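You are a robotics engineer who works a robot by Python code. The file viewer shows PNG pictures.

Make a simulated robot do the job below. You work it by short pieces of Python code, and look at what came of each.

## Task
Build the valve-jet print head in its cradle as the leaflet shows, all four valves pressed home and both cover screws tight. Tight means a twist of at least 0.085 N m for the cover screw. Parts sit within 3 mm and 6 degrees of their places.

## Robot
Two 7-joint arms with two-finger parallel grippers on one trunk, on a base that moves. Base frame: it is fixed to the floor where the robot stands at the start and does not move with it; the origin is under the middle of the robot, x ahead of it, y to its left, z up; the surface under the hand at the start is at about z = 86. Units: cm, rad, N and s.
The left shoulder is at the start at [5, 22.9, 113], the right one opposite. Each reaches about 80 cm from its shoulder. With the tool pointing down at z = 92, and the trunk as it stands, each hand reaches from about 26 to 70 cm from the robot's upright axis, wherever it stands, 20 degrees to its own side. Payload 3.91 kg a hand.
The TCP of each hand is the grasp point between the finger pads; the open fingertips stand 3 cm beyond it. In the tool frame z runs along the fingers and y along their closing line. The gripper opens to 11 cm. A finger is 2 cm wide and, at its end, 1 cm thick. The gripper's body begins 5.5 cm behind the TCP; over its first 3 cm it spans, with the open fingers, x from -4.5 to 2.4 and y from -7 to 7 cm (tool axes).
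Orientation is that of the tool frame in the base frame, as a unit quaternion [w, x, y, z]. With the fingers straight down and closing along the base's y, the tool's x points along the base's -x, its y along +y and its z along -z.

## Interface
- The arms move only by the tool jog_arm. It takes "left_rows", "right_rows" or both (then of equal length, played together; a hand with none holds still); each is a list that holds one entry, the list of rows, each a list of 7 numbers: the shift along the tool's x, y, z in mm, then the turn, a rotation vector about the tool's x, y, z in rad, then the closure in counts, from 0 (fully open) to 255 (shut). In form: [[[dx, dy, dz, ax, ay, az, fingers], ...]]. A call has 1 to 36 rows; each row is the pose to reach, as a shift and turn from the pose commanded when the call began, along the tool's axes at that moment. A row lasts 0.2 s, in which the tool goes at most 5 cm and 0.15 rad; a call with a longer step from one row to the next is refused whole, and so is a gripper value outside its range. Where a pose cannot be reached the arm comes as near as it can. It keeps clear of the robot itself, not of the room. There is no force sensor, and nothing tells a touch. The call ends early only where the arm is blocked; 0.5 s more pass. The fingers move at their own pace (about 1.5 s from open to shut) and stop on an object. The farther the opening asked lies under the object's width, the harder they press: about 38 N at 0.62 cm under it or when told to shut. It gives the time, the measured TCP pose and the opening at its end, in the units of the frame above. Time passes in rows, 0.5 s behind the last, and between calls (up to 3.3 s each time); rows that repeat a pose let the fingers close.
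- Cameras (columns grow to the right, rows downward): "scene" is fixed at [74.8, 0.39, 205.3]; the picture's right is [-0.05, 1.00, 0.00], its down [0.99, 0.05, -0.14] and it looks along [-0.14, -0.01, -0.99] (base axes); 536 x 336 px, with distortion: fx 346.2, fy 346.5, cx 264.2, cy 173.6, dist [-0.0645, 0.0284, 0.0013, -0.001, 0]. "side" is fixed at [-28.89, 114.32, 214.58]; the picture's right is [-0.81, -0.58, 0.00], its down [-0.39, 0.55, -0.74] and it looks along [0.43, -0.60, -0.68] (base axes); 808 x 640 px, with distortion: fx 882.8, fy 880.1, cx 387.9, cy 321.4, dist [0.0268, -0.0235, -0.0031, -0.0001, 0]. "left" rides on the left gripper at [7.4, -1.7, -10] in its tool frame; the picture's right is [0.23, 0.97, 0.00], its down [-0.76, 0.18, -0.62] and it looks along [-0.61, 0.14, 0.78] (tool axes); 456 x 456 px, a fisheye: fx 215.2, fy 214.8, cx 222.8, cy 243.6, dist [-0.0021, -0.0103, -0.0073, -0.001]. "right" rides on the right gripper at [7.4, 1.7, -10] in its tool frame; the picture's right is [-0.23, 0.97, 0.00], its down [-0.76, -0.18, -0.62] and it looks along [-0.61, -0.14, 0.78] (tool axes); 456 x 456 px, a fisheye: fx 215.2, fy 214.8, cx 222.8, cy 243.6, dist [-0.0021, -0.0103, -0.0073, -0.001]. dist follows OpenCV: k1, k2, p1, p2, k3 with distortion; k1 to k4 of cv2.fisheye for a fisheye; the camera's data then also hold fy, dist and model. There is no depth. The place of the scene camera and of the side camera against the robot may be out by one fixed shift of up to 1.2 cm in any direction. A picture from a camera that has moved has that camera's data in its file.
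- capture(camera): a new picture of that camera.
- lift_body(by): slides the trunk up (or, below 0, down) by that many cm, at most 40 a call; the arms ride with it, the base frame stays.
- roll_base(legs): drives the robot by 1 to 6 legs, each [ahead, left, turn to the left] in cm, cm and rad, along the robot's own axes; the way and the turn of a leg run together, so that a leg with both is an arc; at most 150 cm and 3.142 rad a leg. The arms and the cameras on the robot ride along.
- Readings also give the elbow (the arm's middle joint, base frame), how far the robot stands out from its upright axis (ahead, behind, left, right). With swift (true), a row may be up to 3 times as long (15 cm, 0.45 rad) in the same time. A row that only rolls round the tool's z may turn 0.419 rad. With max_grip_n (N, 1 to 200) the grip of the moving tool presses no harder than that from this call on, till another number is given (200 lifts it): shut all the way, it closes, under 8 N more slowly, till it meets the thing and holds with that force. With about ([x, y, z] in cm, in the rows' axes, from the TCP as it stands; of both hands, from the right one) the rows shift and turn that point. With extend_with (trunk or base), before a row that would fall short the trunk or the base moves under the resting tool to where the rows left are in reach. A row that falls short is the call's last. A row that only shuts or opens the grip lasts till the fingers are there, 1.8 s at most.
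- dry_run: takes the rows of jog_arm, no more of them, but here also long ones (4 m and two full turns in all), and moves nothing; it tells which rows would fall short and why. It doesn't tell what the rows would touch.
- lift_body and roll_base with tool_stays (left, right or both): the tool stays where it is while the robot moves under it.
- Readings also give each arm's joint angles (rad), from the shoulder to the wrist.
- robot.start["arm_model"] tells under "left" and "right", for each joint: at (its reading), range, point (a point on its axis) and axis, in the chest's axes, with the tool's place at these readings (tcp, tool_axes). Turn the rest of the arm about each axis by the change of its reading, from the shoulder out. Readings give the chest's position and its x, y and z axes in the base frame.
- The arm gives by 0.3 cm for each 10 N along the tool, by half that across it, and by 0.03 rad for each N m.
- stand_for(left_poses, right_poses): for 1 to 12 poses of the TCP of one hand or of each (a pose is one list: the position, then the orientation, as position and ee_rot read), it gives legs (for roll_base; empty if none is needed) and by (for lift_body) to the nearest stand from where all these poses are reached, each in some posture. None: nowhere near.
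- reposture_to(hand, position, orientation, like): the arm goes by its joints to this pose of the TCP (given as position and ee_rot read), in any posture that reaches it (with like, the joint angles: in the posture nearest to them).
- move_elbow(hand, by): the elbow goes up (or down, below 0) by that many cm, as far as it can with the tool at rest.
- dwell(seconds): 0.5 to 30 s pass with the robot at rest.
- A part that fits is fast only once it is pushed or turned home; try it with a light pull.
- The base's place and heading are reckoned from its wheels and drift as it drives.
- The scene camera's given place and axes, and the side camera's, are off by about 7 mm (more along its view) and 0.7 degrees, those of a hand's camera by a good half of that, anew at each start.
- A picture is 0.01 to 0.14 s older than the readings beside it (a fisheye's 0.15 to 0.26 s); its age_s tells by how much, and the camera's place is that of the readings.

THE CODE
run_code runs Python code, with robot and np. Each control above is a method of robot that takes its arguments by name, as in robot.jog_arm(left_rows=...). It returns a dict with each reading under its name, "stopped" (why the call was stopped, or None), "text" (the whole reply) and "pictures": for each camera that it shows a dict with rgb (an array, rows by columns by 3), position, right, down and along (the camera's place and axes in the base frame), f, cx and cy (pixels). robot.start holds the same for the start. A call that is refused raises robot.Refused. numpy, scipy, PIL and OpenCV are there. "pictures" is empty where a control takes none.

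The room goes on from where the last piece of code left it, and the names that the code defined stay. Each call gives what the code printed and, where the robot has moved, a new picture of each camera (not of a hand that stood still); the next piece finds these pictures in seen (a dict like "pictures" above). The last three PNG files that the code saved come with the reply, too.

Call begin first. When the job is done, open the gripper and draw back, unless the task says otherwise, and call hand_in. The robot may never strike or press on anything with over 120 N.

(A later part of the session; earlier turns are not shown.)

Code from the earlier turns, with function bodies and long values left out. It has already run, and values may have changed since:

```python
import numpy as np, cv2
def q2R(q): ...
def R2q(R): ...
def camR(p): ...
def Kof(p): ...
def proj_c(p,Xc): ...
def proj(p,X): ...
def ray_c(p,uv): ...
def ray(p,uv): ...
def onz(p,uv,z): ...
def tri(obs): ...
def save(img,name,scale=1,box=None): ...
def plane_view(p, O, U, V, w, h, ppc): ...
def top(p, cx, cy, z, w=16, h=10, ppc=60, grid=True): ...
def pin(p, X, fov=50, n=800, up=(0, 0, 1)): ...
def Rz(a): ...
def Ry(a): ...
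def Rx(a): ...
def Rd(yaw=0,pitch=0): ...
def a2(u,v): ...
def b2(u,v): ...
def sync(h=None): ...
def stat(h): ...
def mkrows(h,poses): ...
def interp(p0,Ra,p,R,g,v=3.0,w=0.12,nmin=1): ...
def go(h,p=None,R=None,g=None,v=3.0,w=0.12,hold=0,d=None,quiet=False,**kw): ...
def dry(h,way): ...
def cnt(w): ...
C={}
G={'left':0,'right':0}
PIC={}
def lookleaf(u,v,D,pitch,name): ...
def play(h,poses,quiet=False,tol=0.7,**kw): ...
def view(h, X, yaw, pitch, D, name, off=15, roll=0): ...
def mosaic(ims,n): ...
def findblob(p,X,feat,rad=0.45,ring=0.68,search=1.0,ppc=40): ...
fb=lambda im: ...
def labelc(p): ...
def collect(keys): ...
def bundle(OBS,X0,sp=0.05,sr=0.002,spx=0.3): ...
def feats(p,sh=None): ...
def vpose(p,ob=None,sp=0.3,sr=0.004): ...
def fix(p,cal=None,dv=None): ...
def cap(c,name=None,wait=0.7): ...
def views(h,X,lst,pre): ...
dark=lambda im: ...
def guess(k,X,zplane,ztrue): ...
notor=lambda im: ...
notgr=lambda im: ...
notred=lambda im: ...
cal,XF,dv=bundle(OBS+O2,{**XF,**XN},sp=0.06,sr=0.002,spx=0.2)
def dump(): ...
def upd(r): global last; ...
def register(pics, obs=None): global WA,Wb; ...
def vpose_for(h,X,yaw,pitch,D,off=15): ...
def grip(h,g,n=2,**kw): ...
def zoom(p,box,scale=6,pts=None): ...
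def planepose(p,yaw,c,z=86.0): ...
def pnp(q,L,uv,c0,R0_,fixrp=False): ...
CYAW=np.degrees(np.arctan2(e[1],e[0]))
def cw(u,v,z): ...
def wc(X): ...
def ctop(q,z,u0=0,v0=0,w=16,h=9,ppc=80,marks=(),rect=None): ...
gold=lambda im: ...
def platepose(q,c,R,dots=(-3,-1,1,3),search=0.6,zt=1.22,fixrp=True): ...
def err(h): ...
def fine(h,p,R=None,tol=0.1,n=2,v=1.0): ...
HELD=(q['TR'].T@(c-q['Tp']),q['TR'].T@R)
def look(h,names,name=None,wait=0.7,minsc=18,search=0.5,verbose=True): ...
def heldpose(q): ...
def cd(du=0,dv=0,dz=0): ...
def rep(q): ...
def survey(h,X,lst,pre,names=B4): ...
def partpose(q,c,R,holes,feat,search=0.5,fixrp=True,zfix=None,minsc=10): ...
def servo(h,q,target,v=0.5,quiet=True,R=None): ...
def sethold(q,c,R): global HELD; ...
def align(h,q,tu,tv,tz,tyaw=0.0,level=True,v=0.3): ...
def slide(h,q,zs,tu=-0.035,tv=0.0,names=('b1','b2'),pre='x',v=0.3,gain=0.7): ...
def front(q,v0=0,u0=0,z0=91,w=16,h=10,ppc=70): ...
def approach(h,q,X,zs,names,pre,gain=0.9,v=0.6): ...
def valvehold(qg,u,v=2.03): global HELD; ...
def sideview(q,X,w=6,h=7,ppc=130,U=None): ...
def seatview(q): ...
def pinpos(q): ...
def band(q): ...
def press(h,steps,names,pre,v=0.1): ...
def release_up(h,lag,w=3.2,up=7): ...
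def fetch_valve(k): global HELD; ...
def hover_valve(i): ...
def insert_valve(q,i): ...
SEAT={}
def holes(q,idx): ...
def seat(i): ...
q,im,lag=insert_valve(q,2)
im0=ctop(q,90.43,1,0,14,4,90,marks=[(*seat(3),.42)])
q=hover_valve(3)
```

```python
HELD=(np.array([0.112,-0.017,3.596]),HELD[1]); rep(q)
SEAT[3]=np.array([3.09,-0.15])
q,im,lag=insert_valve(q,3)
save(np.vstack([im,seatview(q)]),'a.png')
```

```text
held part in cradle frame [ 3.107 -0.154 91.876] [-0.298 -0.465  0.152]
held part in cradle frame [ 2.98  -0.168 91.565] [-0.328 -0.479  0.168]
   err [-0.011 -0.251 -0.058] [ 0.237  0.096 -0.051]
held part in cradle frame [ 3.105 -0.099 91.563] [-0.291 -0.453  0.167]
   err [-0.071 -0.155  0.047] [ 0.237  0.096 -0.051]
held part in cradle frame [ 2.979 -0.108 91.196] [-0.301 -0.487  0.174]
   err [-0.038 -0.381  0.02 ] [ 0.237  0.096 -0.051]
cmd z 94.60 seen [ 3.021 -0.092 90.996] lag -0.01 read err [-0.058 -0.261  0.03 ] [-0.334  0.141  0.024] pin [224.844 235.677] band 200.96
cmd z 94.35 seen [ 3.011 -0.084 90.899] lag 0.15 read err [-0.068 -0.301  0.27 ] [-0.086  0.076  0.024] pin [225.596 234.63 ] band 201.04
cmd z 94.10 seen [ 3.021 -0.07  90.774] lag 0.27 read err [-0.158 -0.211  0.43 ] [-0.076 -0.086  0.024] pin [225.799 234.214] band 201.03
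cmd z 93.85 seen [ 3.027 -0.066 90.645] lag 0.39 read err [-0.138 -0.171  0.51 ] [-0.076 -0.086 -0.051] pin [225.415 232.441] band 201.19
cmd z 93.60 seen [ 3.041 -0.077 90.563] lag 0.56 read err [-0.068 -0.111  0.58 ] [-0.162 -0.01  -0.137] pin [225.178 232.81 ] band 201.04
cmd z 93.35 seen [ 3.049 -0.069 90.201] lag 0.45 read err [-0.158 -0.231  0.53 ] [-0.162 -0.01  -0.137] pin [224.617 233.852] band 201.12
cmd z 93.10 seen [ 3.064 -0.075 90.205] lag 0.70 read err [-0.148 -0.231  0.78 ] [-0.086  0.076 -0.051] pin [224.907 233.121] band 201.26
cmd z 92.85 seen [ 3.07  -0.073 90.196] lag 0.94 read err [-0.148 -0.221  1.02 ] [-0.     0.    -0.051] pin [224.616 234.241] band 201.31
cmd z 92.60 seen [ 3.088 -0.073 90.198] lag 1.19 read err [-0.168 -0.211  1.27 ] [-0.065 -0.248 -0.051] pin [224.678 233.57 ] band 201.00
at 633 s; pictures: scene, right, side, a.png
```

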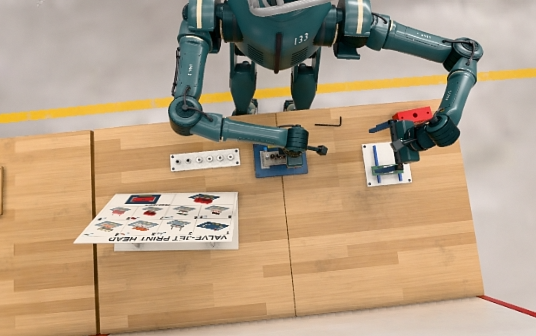

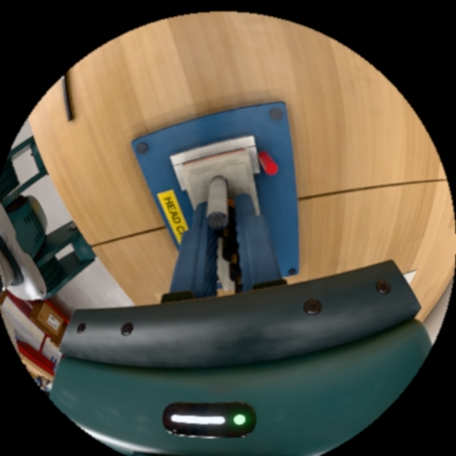

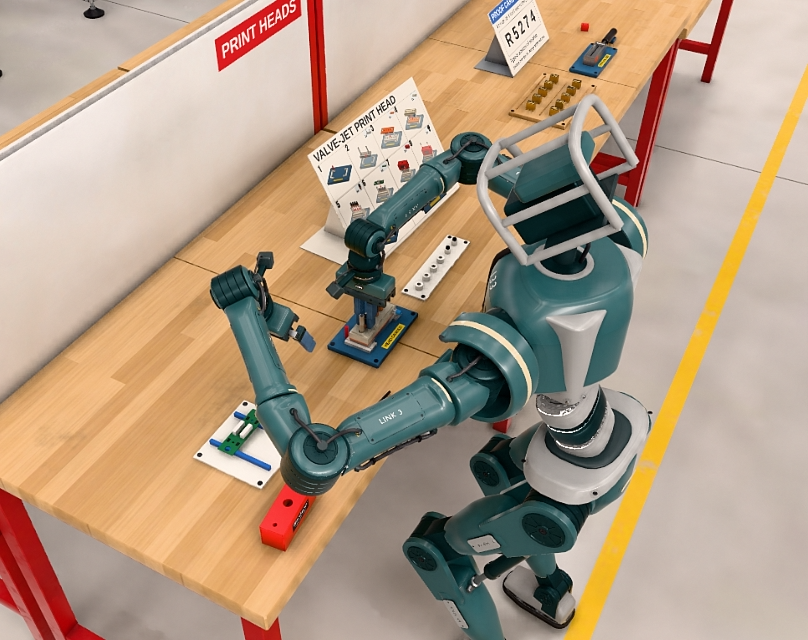

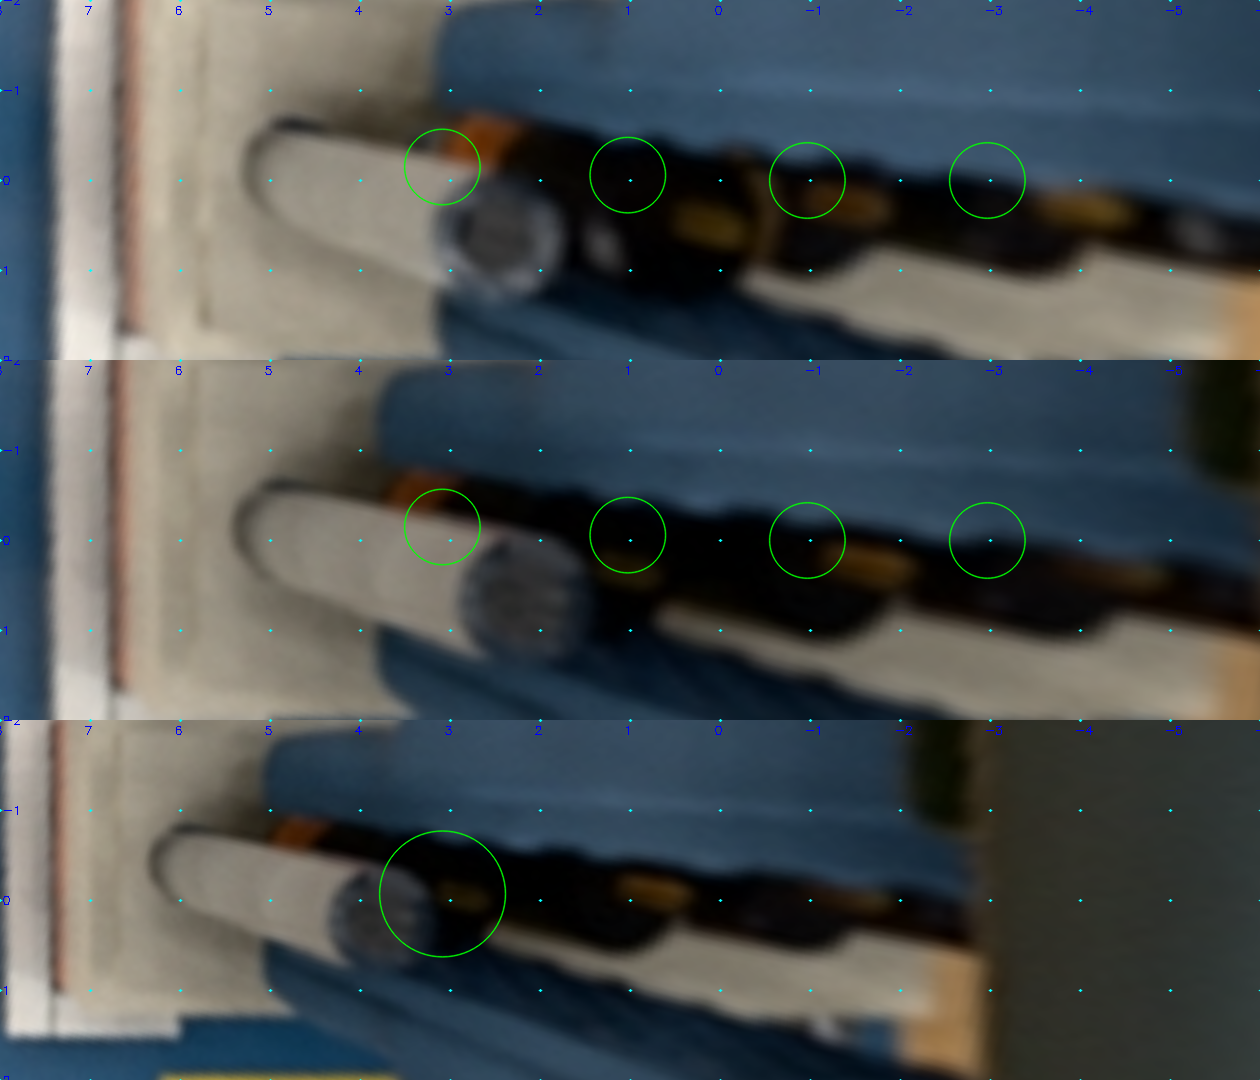

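```python
release_up('right',1.2)
go('right',[48,-22,106],Rd(-60,0),quiet=True)
dump()
go('left',[52,15,106],Rd(97,0),g=cnt(8),quiet=True)
Q=survey('left',cw(0,0,92.5),[(97,0,21,15),(50,0,21,15),(7,0,20,10),(7,55,19,5)],'pv')
save(np.vstack([ctop(Q[2],93.25,w=14,h=3,ppc=90,marks=[(u,0,.7) for u in (-3,-1,1,3)]),ctop(Q[2],94.63,w=14,h=3,ppc=90,marks=[(4.7,0,.5),(-4.7,0,.5)]),front(Q[3],0,z0=92,w=14,h=7,ppc=90)]),'a.png')
```

```text
look ['b0', 'b1', 'b2', 'b3'] dv [-0.014 -0.064  0.107] [-0.009  0.025  0.027] res [ 0.11 -0.01  0.   -0.15 -0.09 -0.06  0.    0.21]
look ['b0', 'b1', 'b2', 'b3'] dv [-0.048  0.055 -0.059] [ 0.056  0.036 -0.176] res [-0.03  0.02  0.1  -0.16  0.04  0.03 -0.11  0.12]
look ['b0', 'b1', 'b2', 'b3'] dv [0.004 0.111 0.07 ] [ 0.06   0.012 -0.102] res [ 0.    0.09  0.08 -0.   -0.05 -0.16 -0.    0.1 ]
look ['b1', 'b2', 'b3'] dv [ 0.055 -0.002  0.078] [ 0.092  0.026 -0.083] res [ 0.07 -0.07 -0.08 -0.1  -0.07  0.18]
at 651 s; pictures: scene, right, left, side, a.png
```

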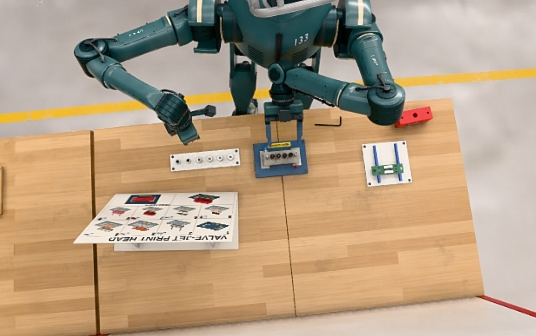

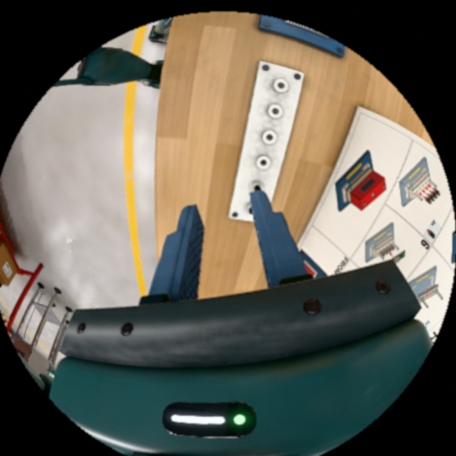

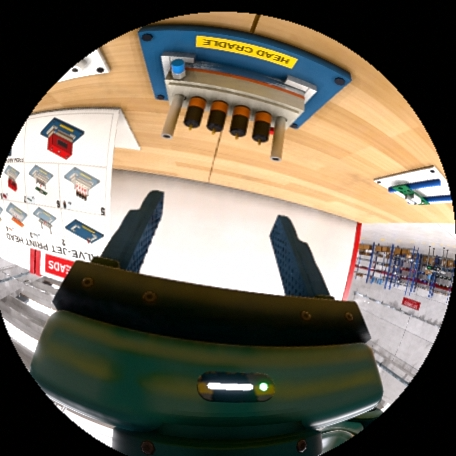

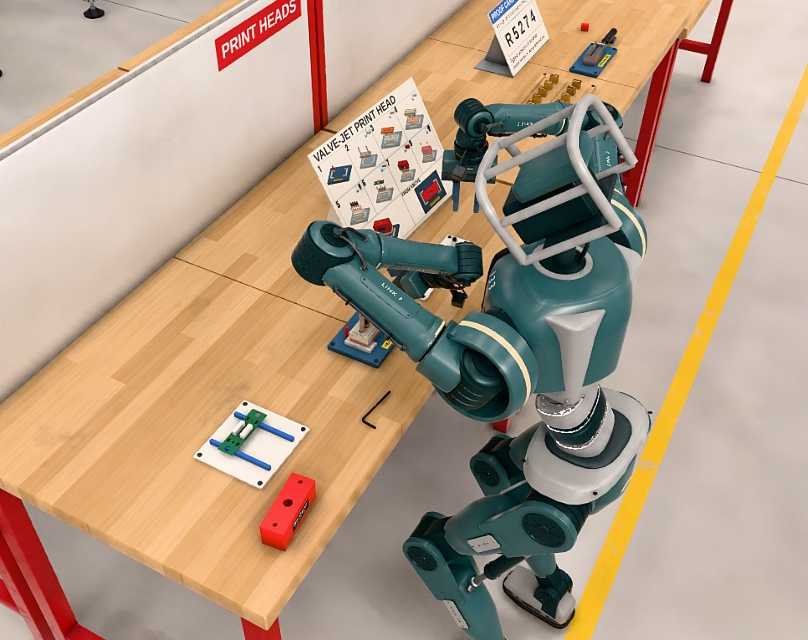

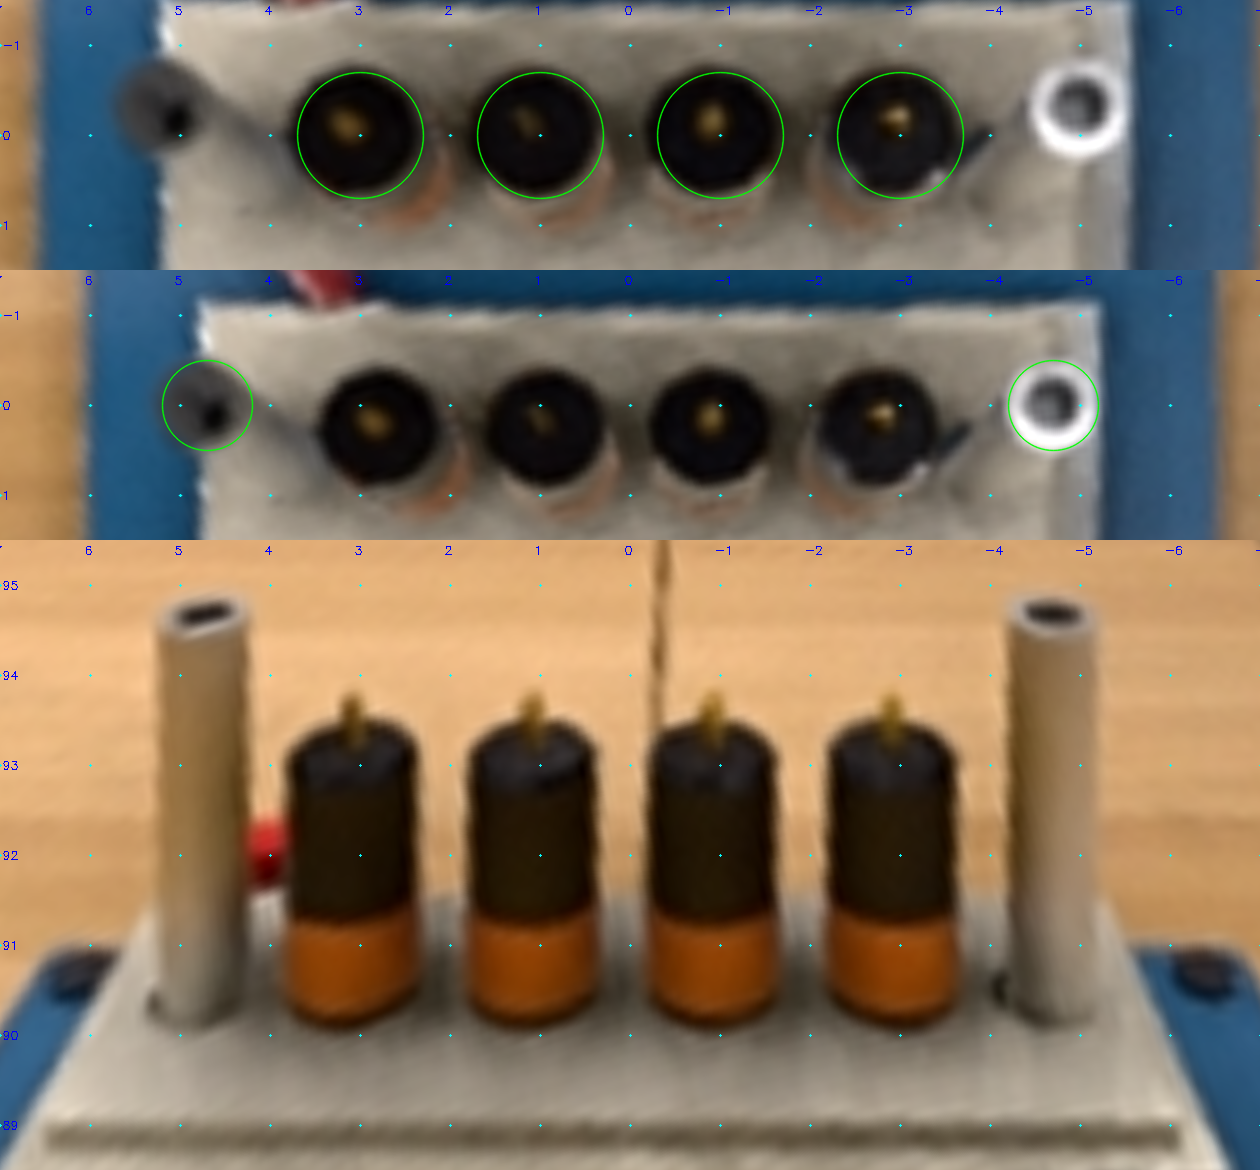

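```python
go('left',[50,12,105],Rd(30,10),quiet=True)
go('left',[53,30,105],Rd(CYAW,0),g=cnt(5),quiet=True)
DC=(XF['d0']+XF['d1'])/2
go('left',[DC[0],DC[1],99],Rd(97.3,0),quiet=True)
go('left',[DC[0],DC[1],93.5],v=1.0)
q=look('left',['s1','s2'],'d0')
DH=[(-4.7,.53),(-3,.2),(-1,.2),(1,.2),(3,.2),(4.7,.53)]
c,R=partpose(q,DC,Rz(97.3),DH,notgr,search=0.35)
print('tcp',q['Tp'])
def ptop(q,c,R,w=14,h=5,ppc=95,marks=()):
    im=plane_view(q,c,-R[:,0],R[:,1],w,h,ppc).copy();H,W=im.shape[:2]
    for u in range(-int(w/2),int(w/2)+1):
        cv2.putText(im,str(u),(int(W/2-u*ppc)-6,14),0,0.4,(0,0,255),1)
        for v in range(-int(h/2),int(h/2)+1): cv2.circle(im,(int(W/2-u*ppc),int(H/2+v*ppc)),1,(0,255,255),-1)
    for u,r in marks: cv2.circle(im,(int((W/2-u*ppc)*16),int(H/2*16)),int(r*ppc*16),(255,0,255),1,cv2.LINE_AA,4)
    return im
save(np.vstack([ptop(q,c,R,marks=DH),ptop(fix(PIC['st5']),c,R,marks=DH)]),'a.png')
```

```text
left t 658.8 meas [54.386 43.    93.51 ] err [-0.077  0.021  0.01 ] rot err deg [-0.01   0.162  0.11 ] gap 5.03 stop None
look ['s1', 's2'] dv [-0.001 -0.015 -0.038] [ 0.004  0.001 -0.099] res [ 0.03 -0.1  -0.07  0.1 ]
  hole -4.7 score 24 [-4.633 -0.015  0.   ]
  hole -3 score 31 [-2.987 -0.018  0.   ]
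  hole -1 score 6 [-0.98   0.026  0.   ]
  hole 1 score 2 [ 1.104 -0.366  0.   ]
  hole 3 score 10 [ 3.107 -0.004  0.   ]
  hole 4.7 score 33 [4.632 0.008 0.   ]
pnp c [54.456 43.044 87.609] euler zyx [97.435  0.     0.   ] rms px 0.40685662745264994
tcp [54.375 43.005 93.472]
at 659 s; pictures: scene, left, side, a.png
```

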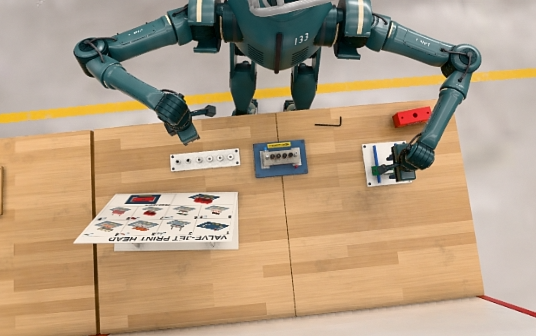

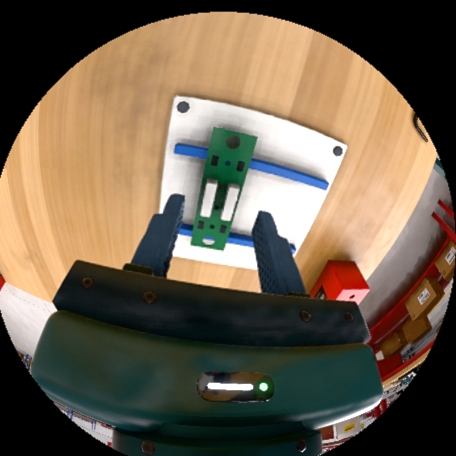

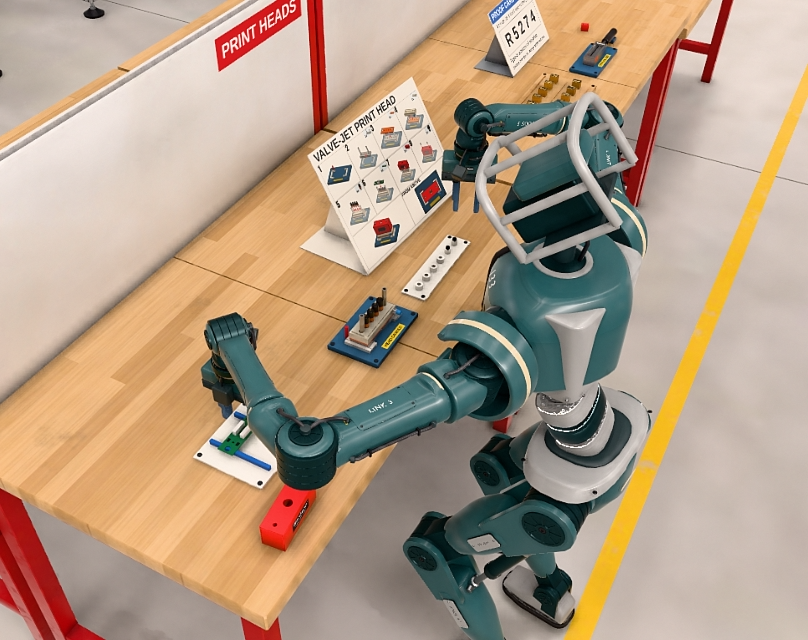

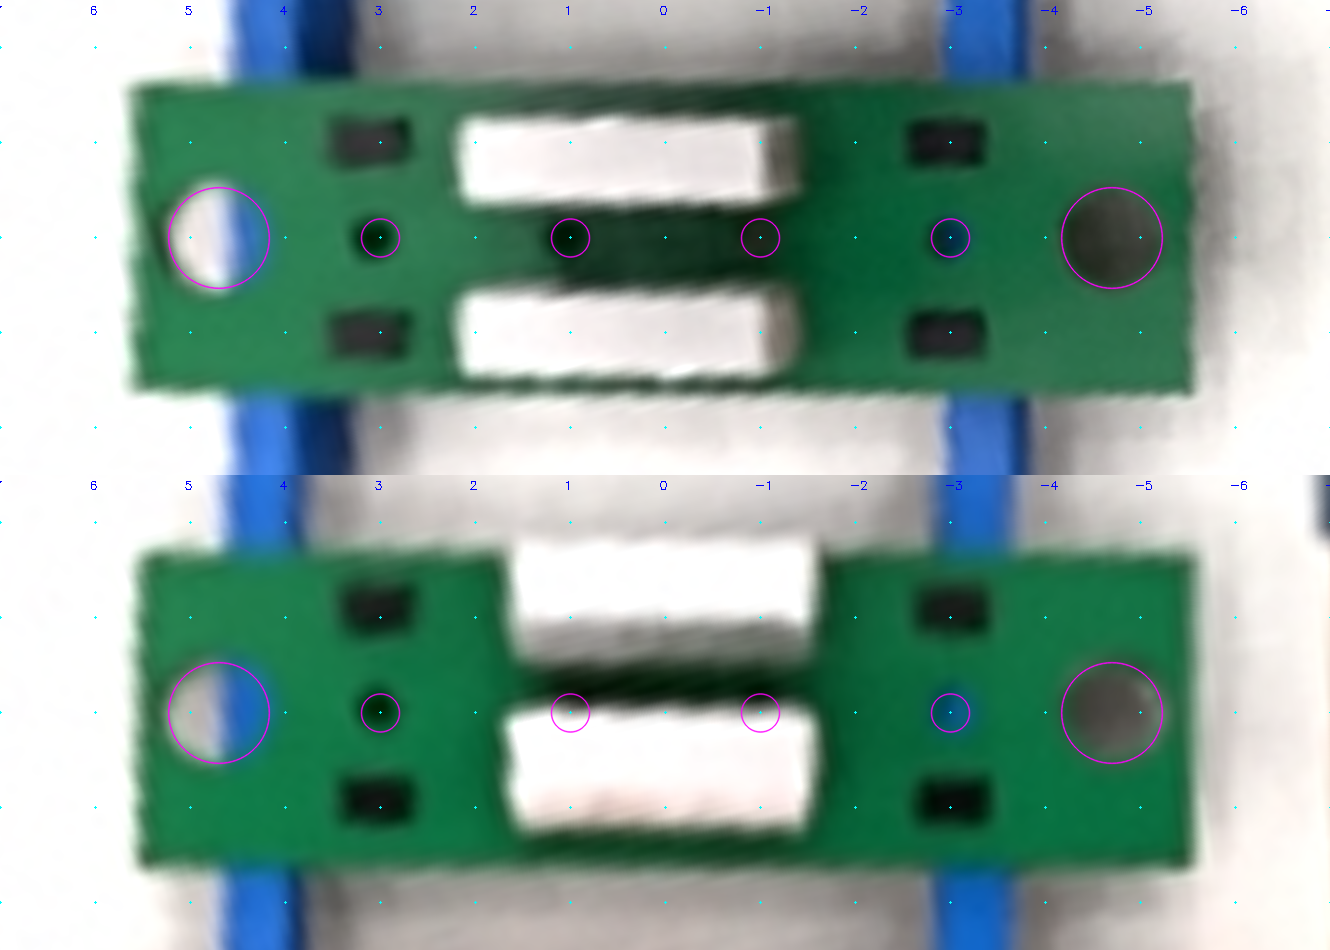

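```python
DCc=np.array([54.458,43.02,87.67])
q=approach('left',q,DCc,[91.2,90.0],['s1','s2'],'da')
print(q['Tp'])
grip('left',255,max_grip_n=30,quiet=True); upd(robot.dwell(seconds=1)); stat('left')
qg=look('left',['s1','s2'],'db'); print(qg['Tp'])
imA=ptop(qg,DCc,Rz(97.4),marks=DH)
HELD=(qg['TR'].T@(DCc-qg['Tp']),qg['TR'].T@Rz(97.4)); print(HELD[0])
go('left',d=[0,0,3],v=0.6,quiet=True)
q=look('left',['s1','s2'],'dc'); c,R=heldpose(q)
save(np.vstack([imA,ptop(q,c,R,marks=DH)]),'a.png')
```

```text
tcp [36.467 -7.459 91.218] err [-0.132  0.137  0.032] [-0.01   0.162  0.11 ]
tcp [36.393 -7.369 90.004] err [-0.16   0.145  0.02 ] [-0.01   0.162  0.11 ]
[54.446 43.021 90.004]
left t 665.3 meas [54.316 43.07  90.03 ] err [-0.16   0.155  0.02 ] rot err deg [-0.01   0.162  0.11 ] gap 3.27 stop None
look ['s1', 's2'] dv [ 0.13  -0.045 -0.021] [-0.    -0.01  -0.126] res [-0.01 -0.14 -0.09  0.13]
[54.446 43.025 90.009]
[ 0.007 -0.017  2.339]
look ['s1', 's2'] dv [ 0.121 -0.052 -0.003] [-0.009 -0.017 -0.11 ] res [-0.01 -0.16 -0.07  0.13]
at 668 s; pictures: scene, left, side, a.png
```

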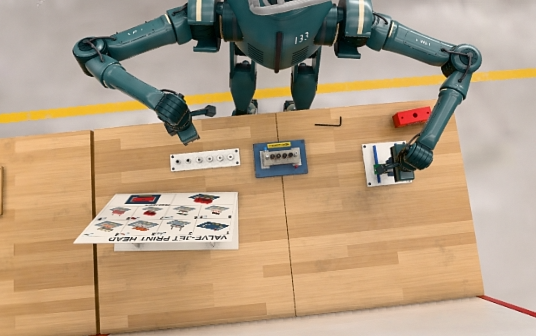

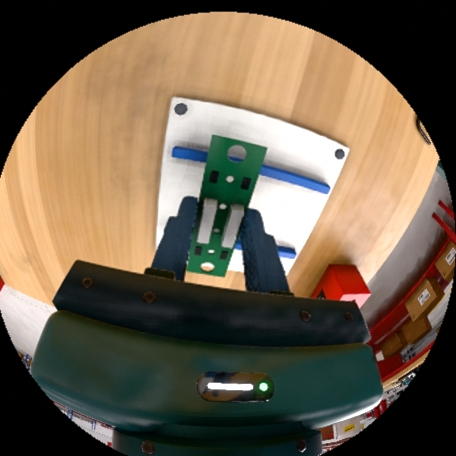

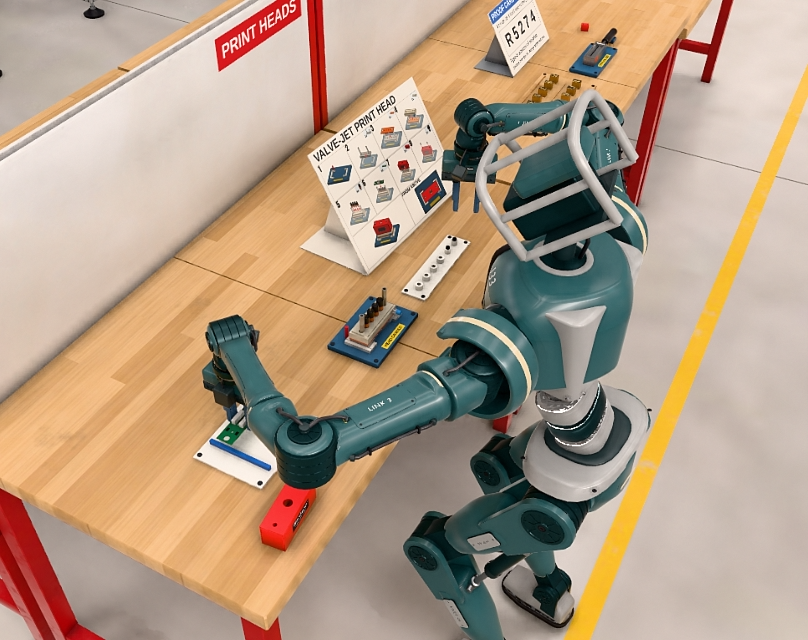

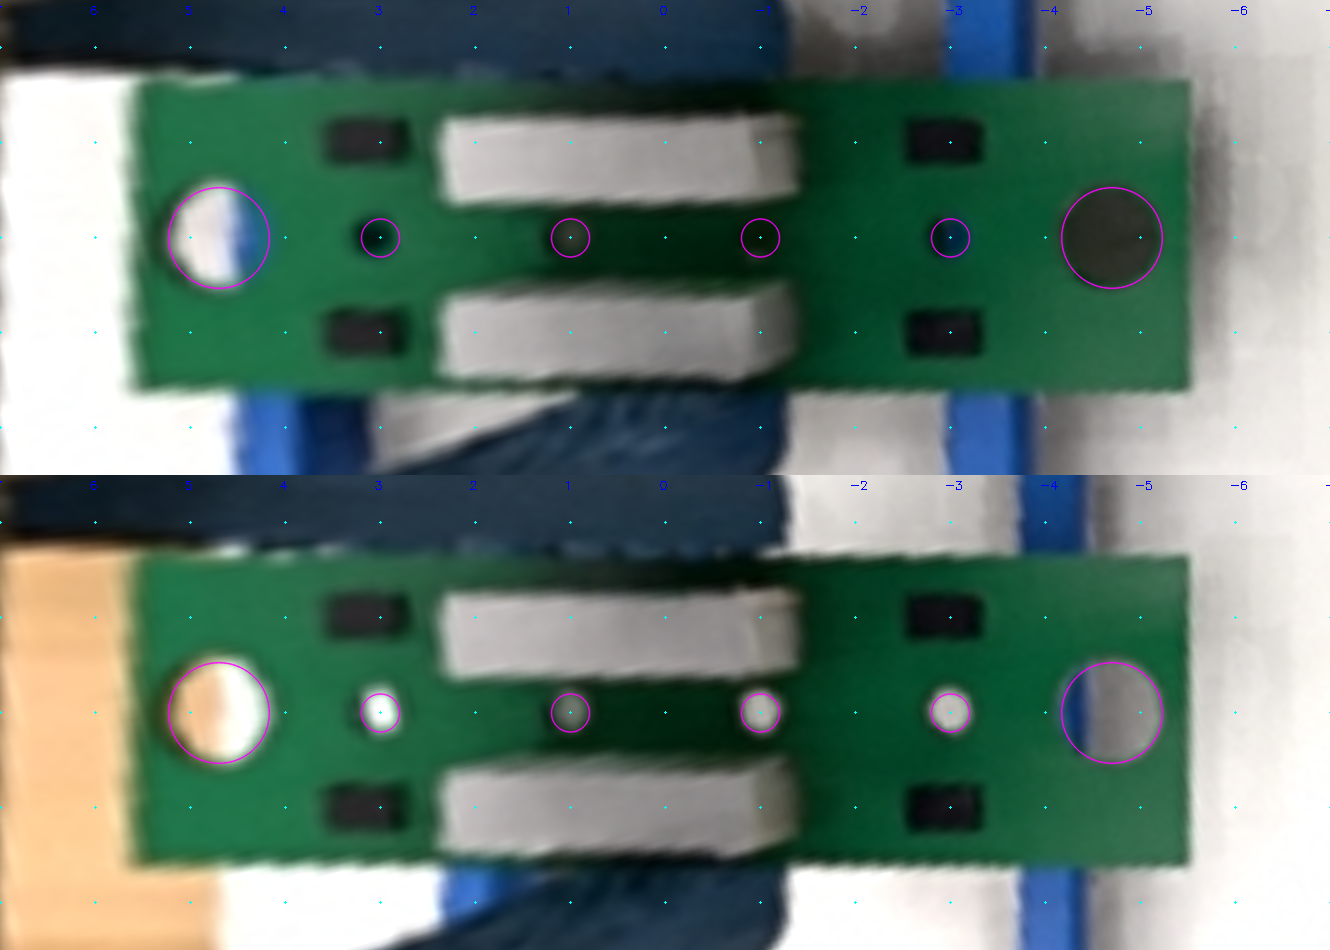

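```python
c,R=heldpose(q); sethold(q,c+R@[0.025,-0.025,0],R)
go('left',d=[0,0,8],v=2,quiet=True)
go('left',cw(0,0,101),Rd(CYAW,0),v=2.5,quiet=True)
go('left',cw(0.03,0,99),v=0.6,quiet=True)
q=look('left',['b1','b2'],'d4'); w_,e_=rep(q)
if abs(e_[0])>0.3: go('left',R=Rz(-e_[0]*0.7)@C['left'][1],quiet=True); q=look('left',['b1','b2'],'d4'); w_,e_=rep(q)
q=slide('left',q,[95.9,95.4,95.02],tu=0.035,tv=-0.01,pre='ds',gain=0.75)
w_=wc(heldpose(q)[0])
save(np.vstack([ctop(q,w_[2],w=14,h=4,ppc=90,marks=[(4.73,0,.55),(-4.68,0,.55)]),ctop(q,94.63,w=14,h=4,ppc=90,marks=[(4.73,0,.5),(-4.68,0,.5)])]),'a.png')
```

```text
held [-0.018 -0.042  2.339] [-0.146  0.009  0.116]
look ['b1', 'b2'] dv [-0.043  0.025  0.007] [ 0.007  0.015 -0.036] res [ 0.01 -0.04 -0.01  0.06]
held part in cradle frame [ 0.086  0.145 96.588] [ 0.029  0.001 -0.132]
held part in cradle frame [ 0.078  0.038 95.865] [ 0.044  0.009 -0.168]
   err [-0.267 -0.007 -0.162] [-0.    -0.    -0.051]
held part in cradle frame [-0.014  0.036 95.379] [ 0.056  0.007 -0.172]
   err [-0.307 -0.1   -0.207] [-0.    -0.    -0.051]
held part in cradle frame [ 0.088 -0.084 95.12 ] [ 0.042 -0.024 -0.174]
   err [-0.216  0.009  0.073] [-0.    -0.    -0.051]
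at 679 s; pictures: scene, left, side, a.png
```

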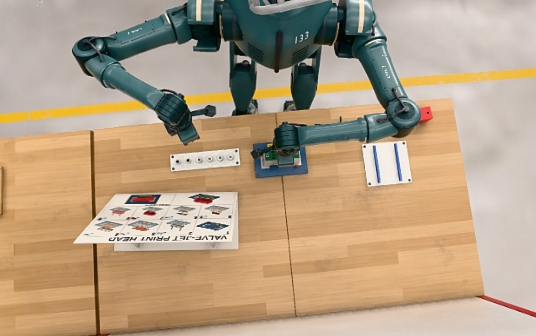

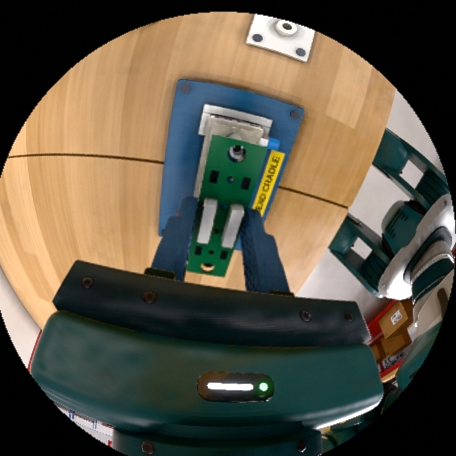

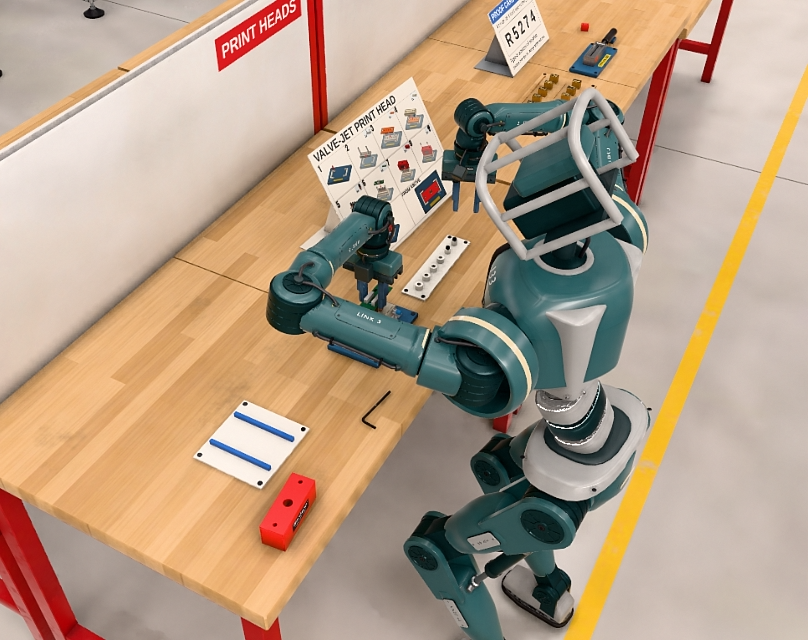

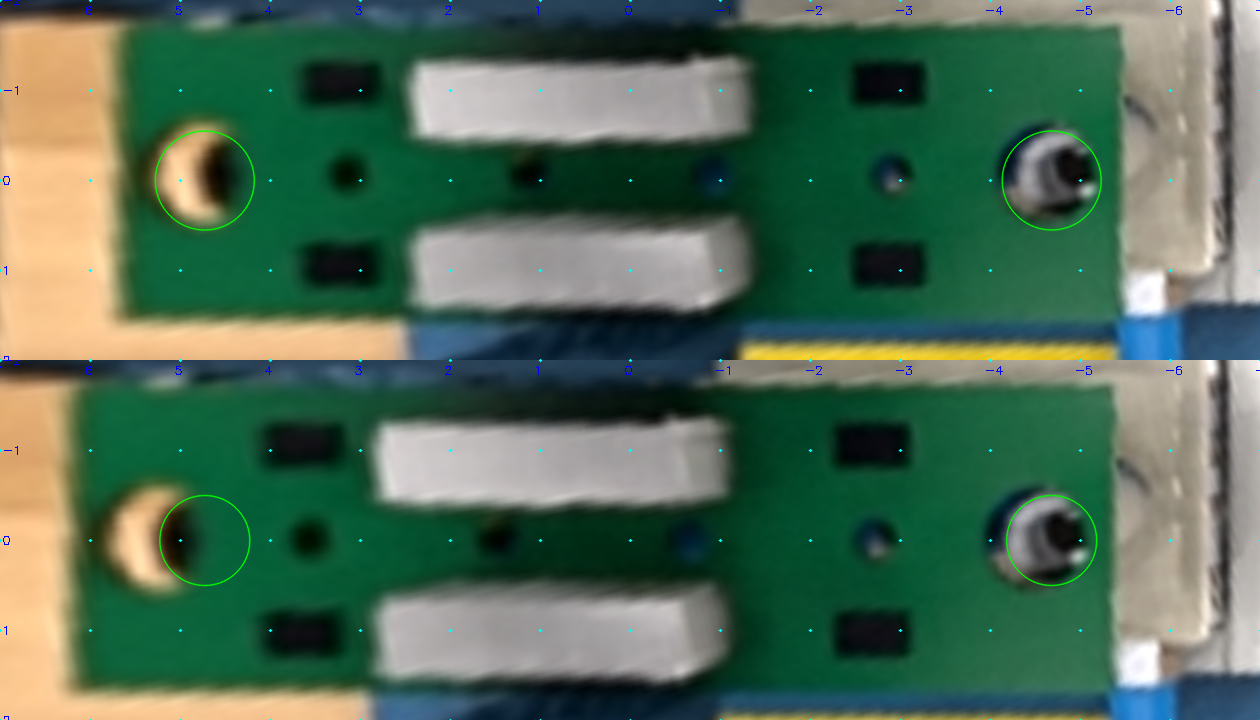

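```python
def dither(h,d,r=0.05,n=12,turns=2,hold=0):
    p0,R=C[h]; ps=[]
    for i in range(1,n+1):
        a=2*np.pi*turns*i/n; rr=r if i<n else 0
        ps.append((p0+np.array(d)*min(1,i/(0.75*n))+cd(rr*np.cos(a),rr*np.sin(a)),R,G[h]))
    play(h,ps,quiet=True)
q=slide('left',q,[94.92],tu=0.035,tv=-0.01,pre='dt',gain=0.5)
w_=wc(heldpose(q)[0])
dither('left',cd(0.4*(0.035-w_[0]),0.4*(-0.01-w_[1]),94.55-w_[2]),r=0.05,n=16)
q=look('left',['b1','b2'],'du'); w_,e_=rep(q); stat('left')
save(np.vstack([ctop(q,w_[2],w=14,h=4,ppc=90,marks=[(w_[0]+u,w_[1],r) for u,r in DH]),ctop(q,94.63,w=14,h=4,ppc=90,marks=[(4.73,0,.5),(-4.68,0,.5)])]),'a.png')
```

```text
held part in cradle frame [ 0.098 -0.002 94.92 ] [ 0.026 -0.007 -0.112]
   err [-0.082  0.11   0.053] [-0.    -0.    -0.051]
look ['b1', 'b2'] dv [ 0.037  0.062 -0.077] [ 0.035 -0.013 -0.011] res [ 0.05 -0.01 -0.09  0.02]
held part in cradle frame [ 0.045 -0.083 94.514] [ 0.054 -0.024 -0.164]
left t 684.3 meas [51.816  5.952 96.93 ] err [-0.159  0.005  0.013] rot err deg [-0.    -0.    -0.051] gap 3.27 stop None
at 684 s; pictures: scene, left, side, a.png
```

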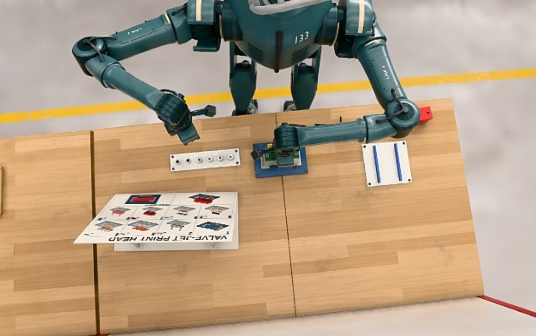

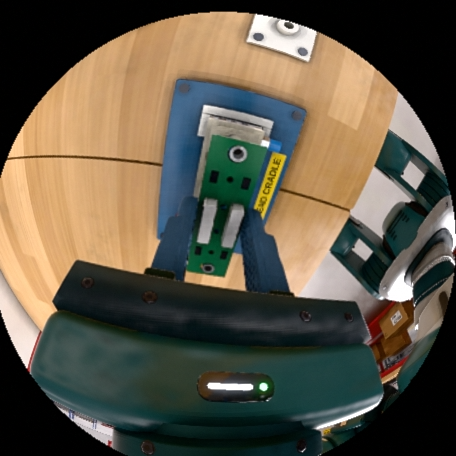

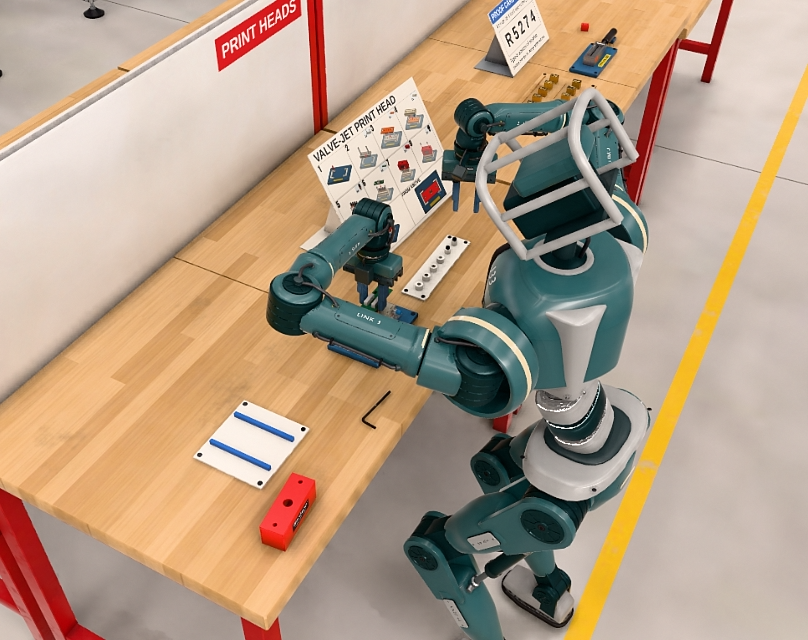

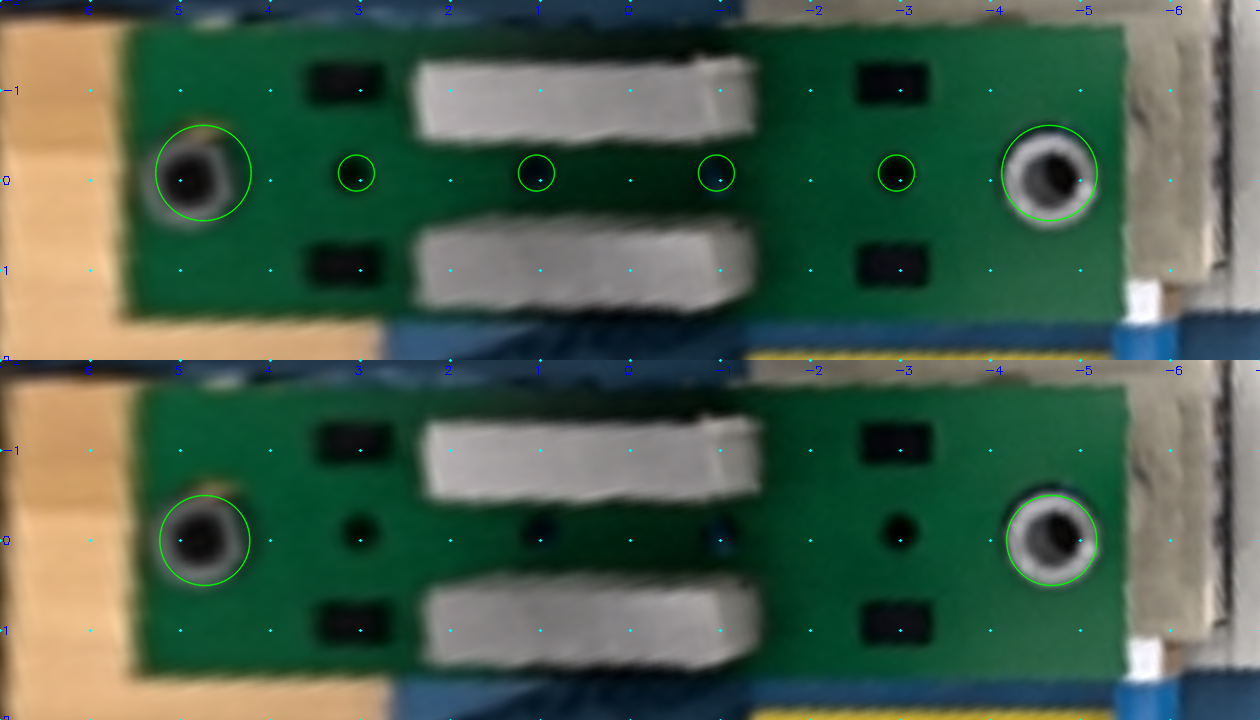

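```python
q=slide('left',q,[94.12],tu=0.065,tv=-0.03,pre='dv',gain=0.5,v=0.15)
w_=wc(heldpose(q)[0])
dither('left',cd(0.4*(0.065-w_[0]),0.4*(-0.03-w_[1]),93.7-w_[2]),r=0.04,n=16)
q=look('left',['b1','b2'],'dw'); w_,e_=rep(q); stat('left')
im=ctop(q,w_[2],w=14,h=4,ppc=90,marks=[(w_[0]+u,w_[1],r) for u,r in DH])
if w_[2]<93.8:
    for i in range(3):
        go('left',d=[0,0,-0.2],v=0.1,quiet=True); q=look('left',['b1','b2'],'dx%d'%i,verbose=False); w_,e_=rep(q); print('lag',q['Tp'][2]-C['left'][0][2])
save(np.vstack([im,ctop(q,w_[2],w=14,h=4,ppc=90,marks=[(w_[0]+u,w_[1],r) for u,r in DH])]),'a.png')
```

```text
held part in cradle frame [ 0.059 -0.008 94.11 ] [ 0.018  0.018 -0.141]
   err [-0.151  0.128 -0.043] [-0.    -0.    -0.051]
look ['b1', 'b2'] dv [-0.097 -0.073 -0.048] [-0.007  0.026 -0.073] res [ 0.08 -0.07 -0.05  0.05]
held part in cradle frame [ 0.057 -0.018 93.693] [-0.008  0.013 -0.119]
left t 689.9 meas [51.886  6.092 96.08 ] err [-0.07   0.135 -0.033] rot err deg [-0.    -0.    -0.051] gap 3.27 stop None
held part in cradle frame [ 0.047 -0.017 93.496] [ 0.014 -0.002 -0.15 ]
lag -0.0790493748629757
held part in cradle frame [ 0.071 -0.012 93.347] [ 0.026  0.146 -0.289]
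lag -0.028157724388762517
held part in cradle frame [ 0.075 -0.021 93.353] [ 0.014  0.146 -0.292]
lag 0.17855006513892135
at 694 s; pictures: scene, left, side, a.png
```

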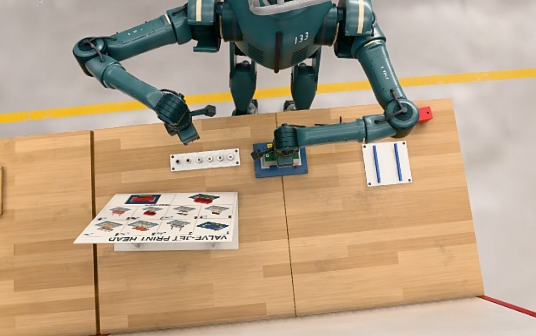

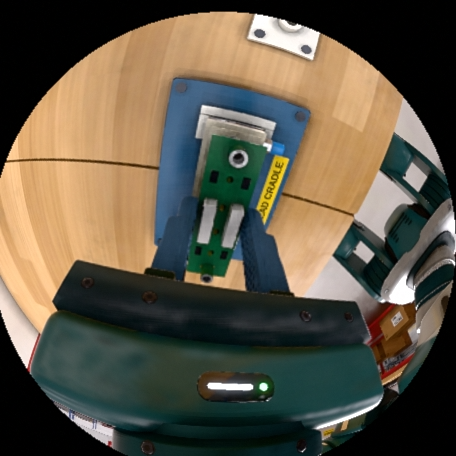

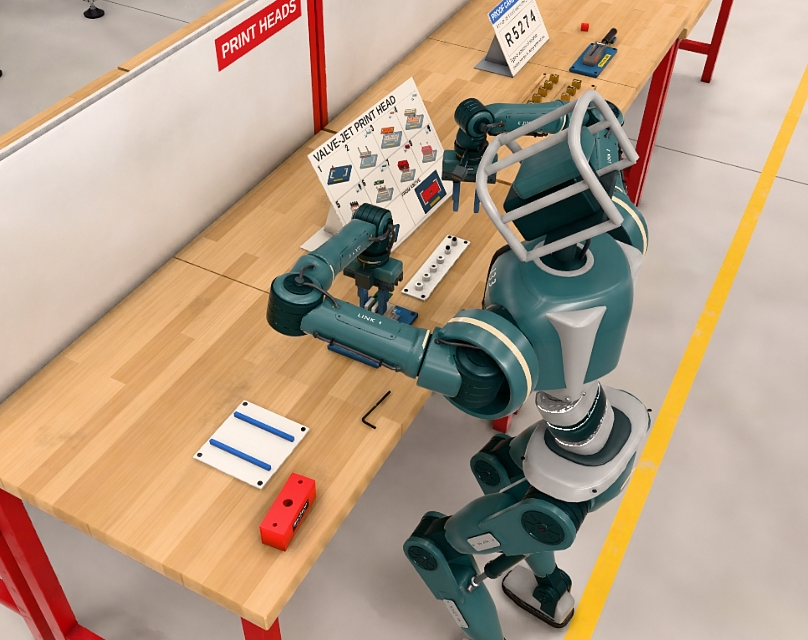

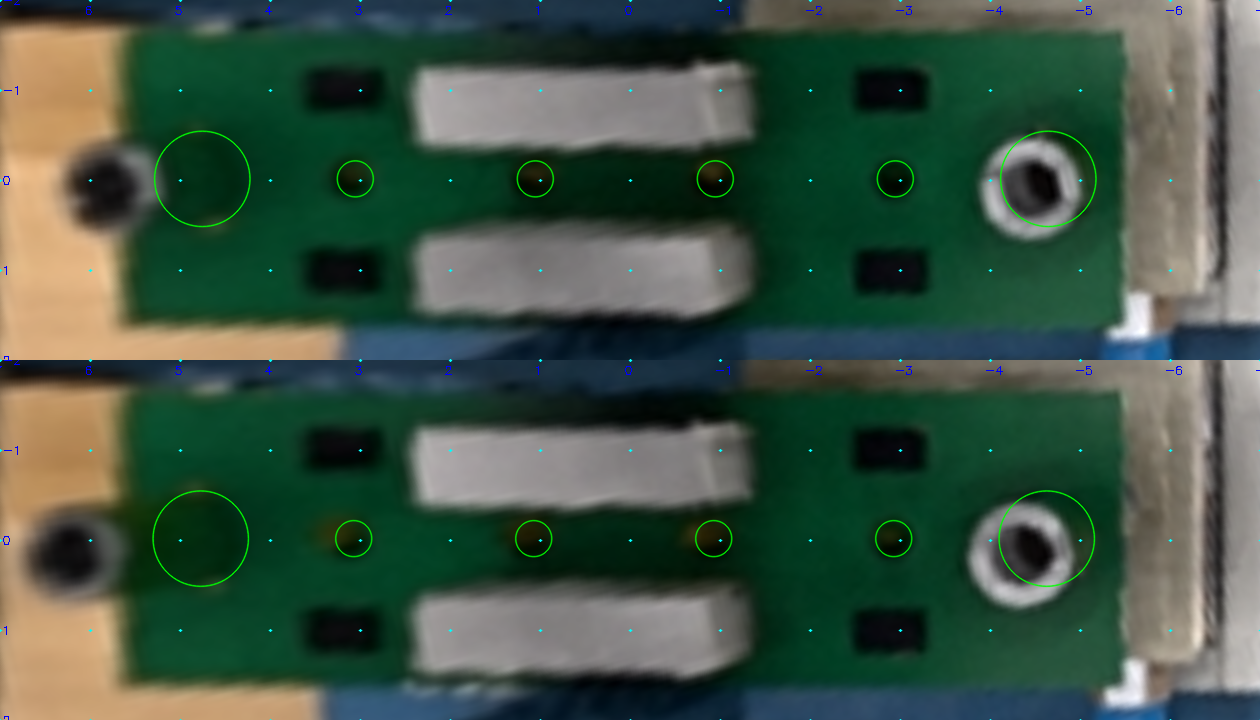

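```python
release_up('left',0.2,w=6,up=8)
Q=survey('left',cw(0,0,93.5),[(97,0,21,15),(7,0,20,10),(7,55,19.5,5)],'pd')
save(np.vstack([ctop(Q[1],93.36,w=14,h=4,ppc=90,marks=[(u+.06,-.02,.2) for u in (-3,-1,1,3)]),ctop(Q[1],94.63,w=14,h=3,ppc=90,marks=[(4.73,0,.5),(-4.68,0,.5)]),front(Q[2],0,z0=92,w=14,h=7,ppc=90)]),'a.png')
dump()
```

```text
look ['b1', 'b2', 'b3'] dv [-0.002 -0.029  0.097] [0.001 0.007 0.144] res [-0.09 -0.03 -0.07 -0.07  0.21  0.11]
look ['b0', 'b1', 'b2', 'b3'] dv [ 0.035 -0.044 -0.013] [-0.02  -0.023 -0.03 ] res [-0.08  0.11  0.12  0.07 -0.01 -0.16 -0.08 -0.02]
look ['b1', 'b2', 'b3'] dv [ 0.    -0.002  0.083] [ 0.08  -0.033 -0.171] res [-0.14  0.07  0.06 -0.21 -0.06  0.17]
at 706 s; pictures: scene, left, side, a.png
```

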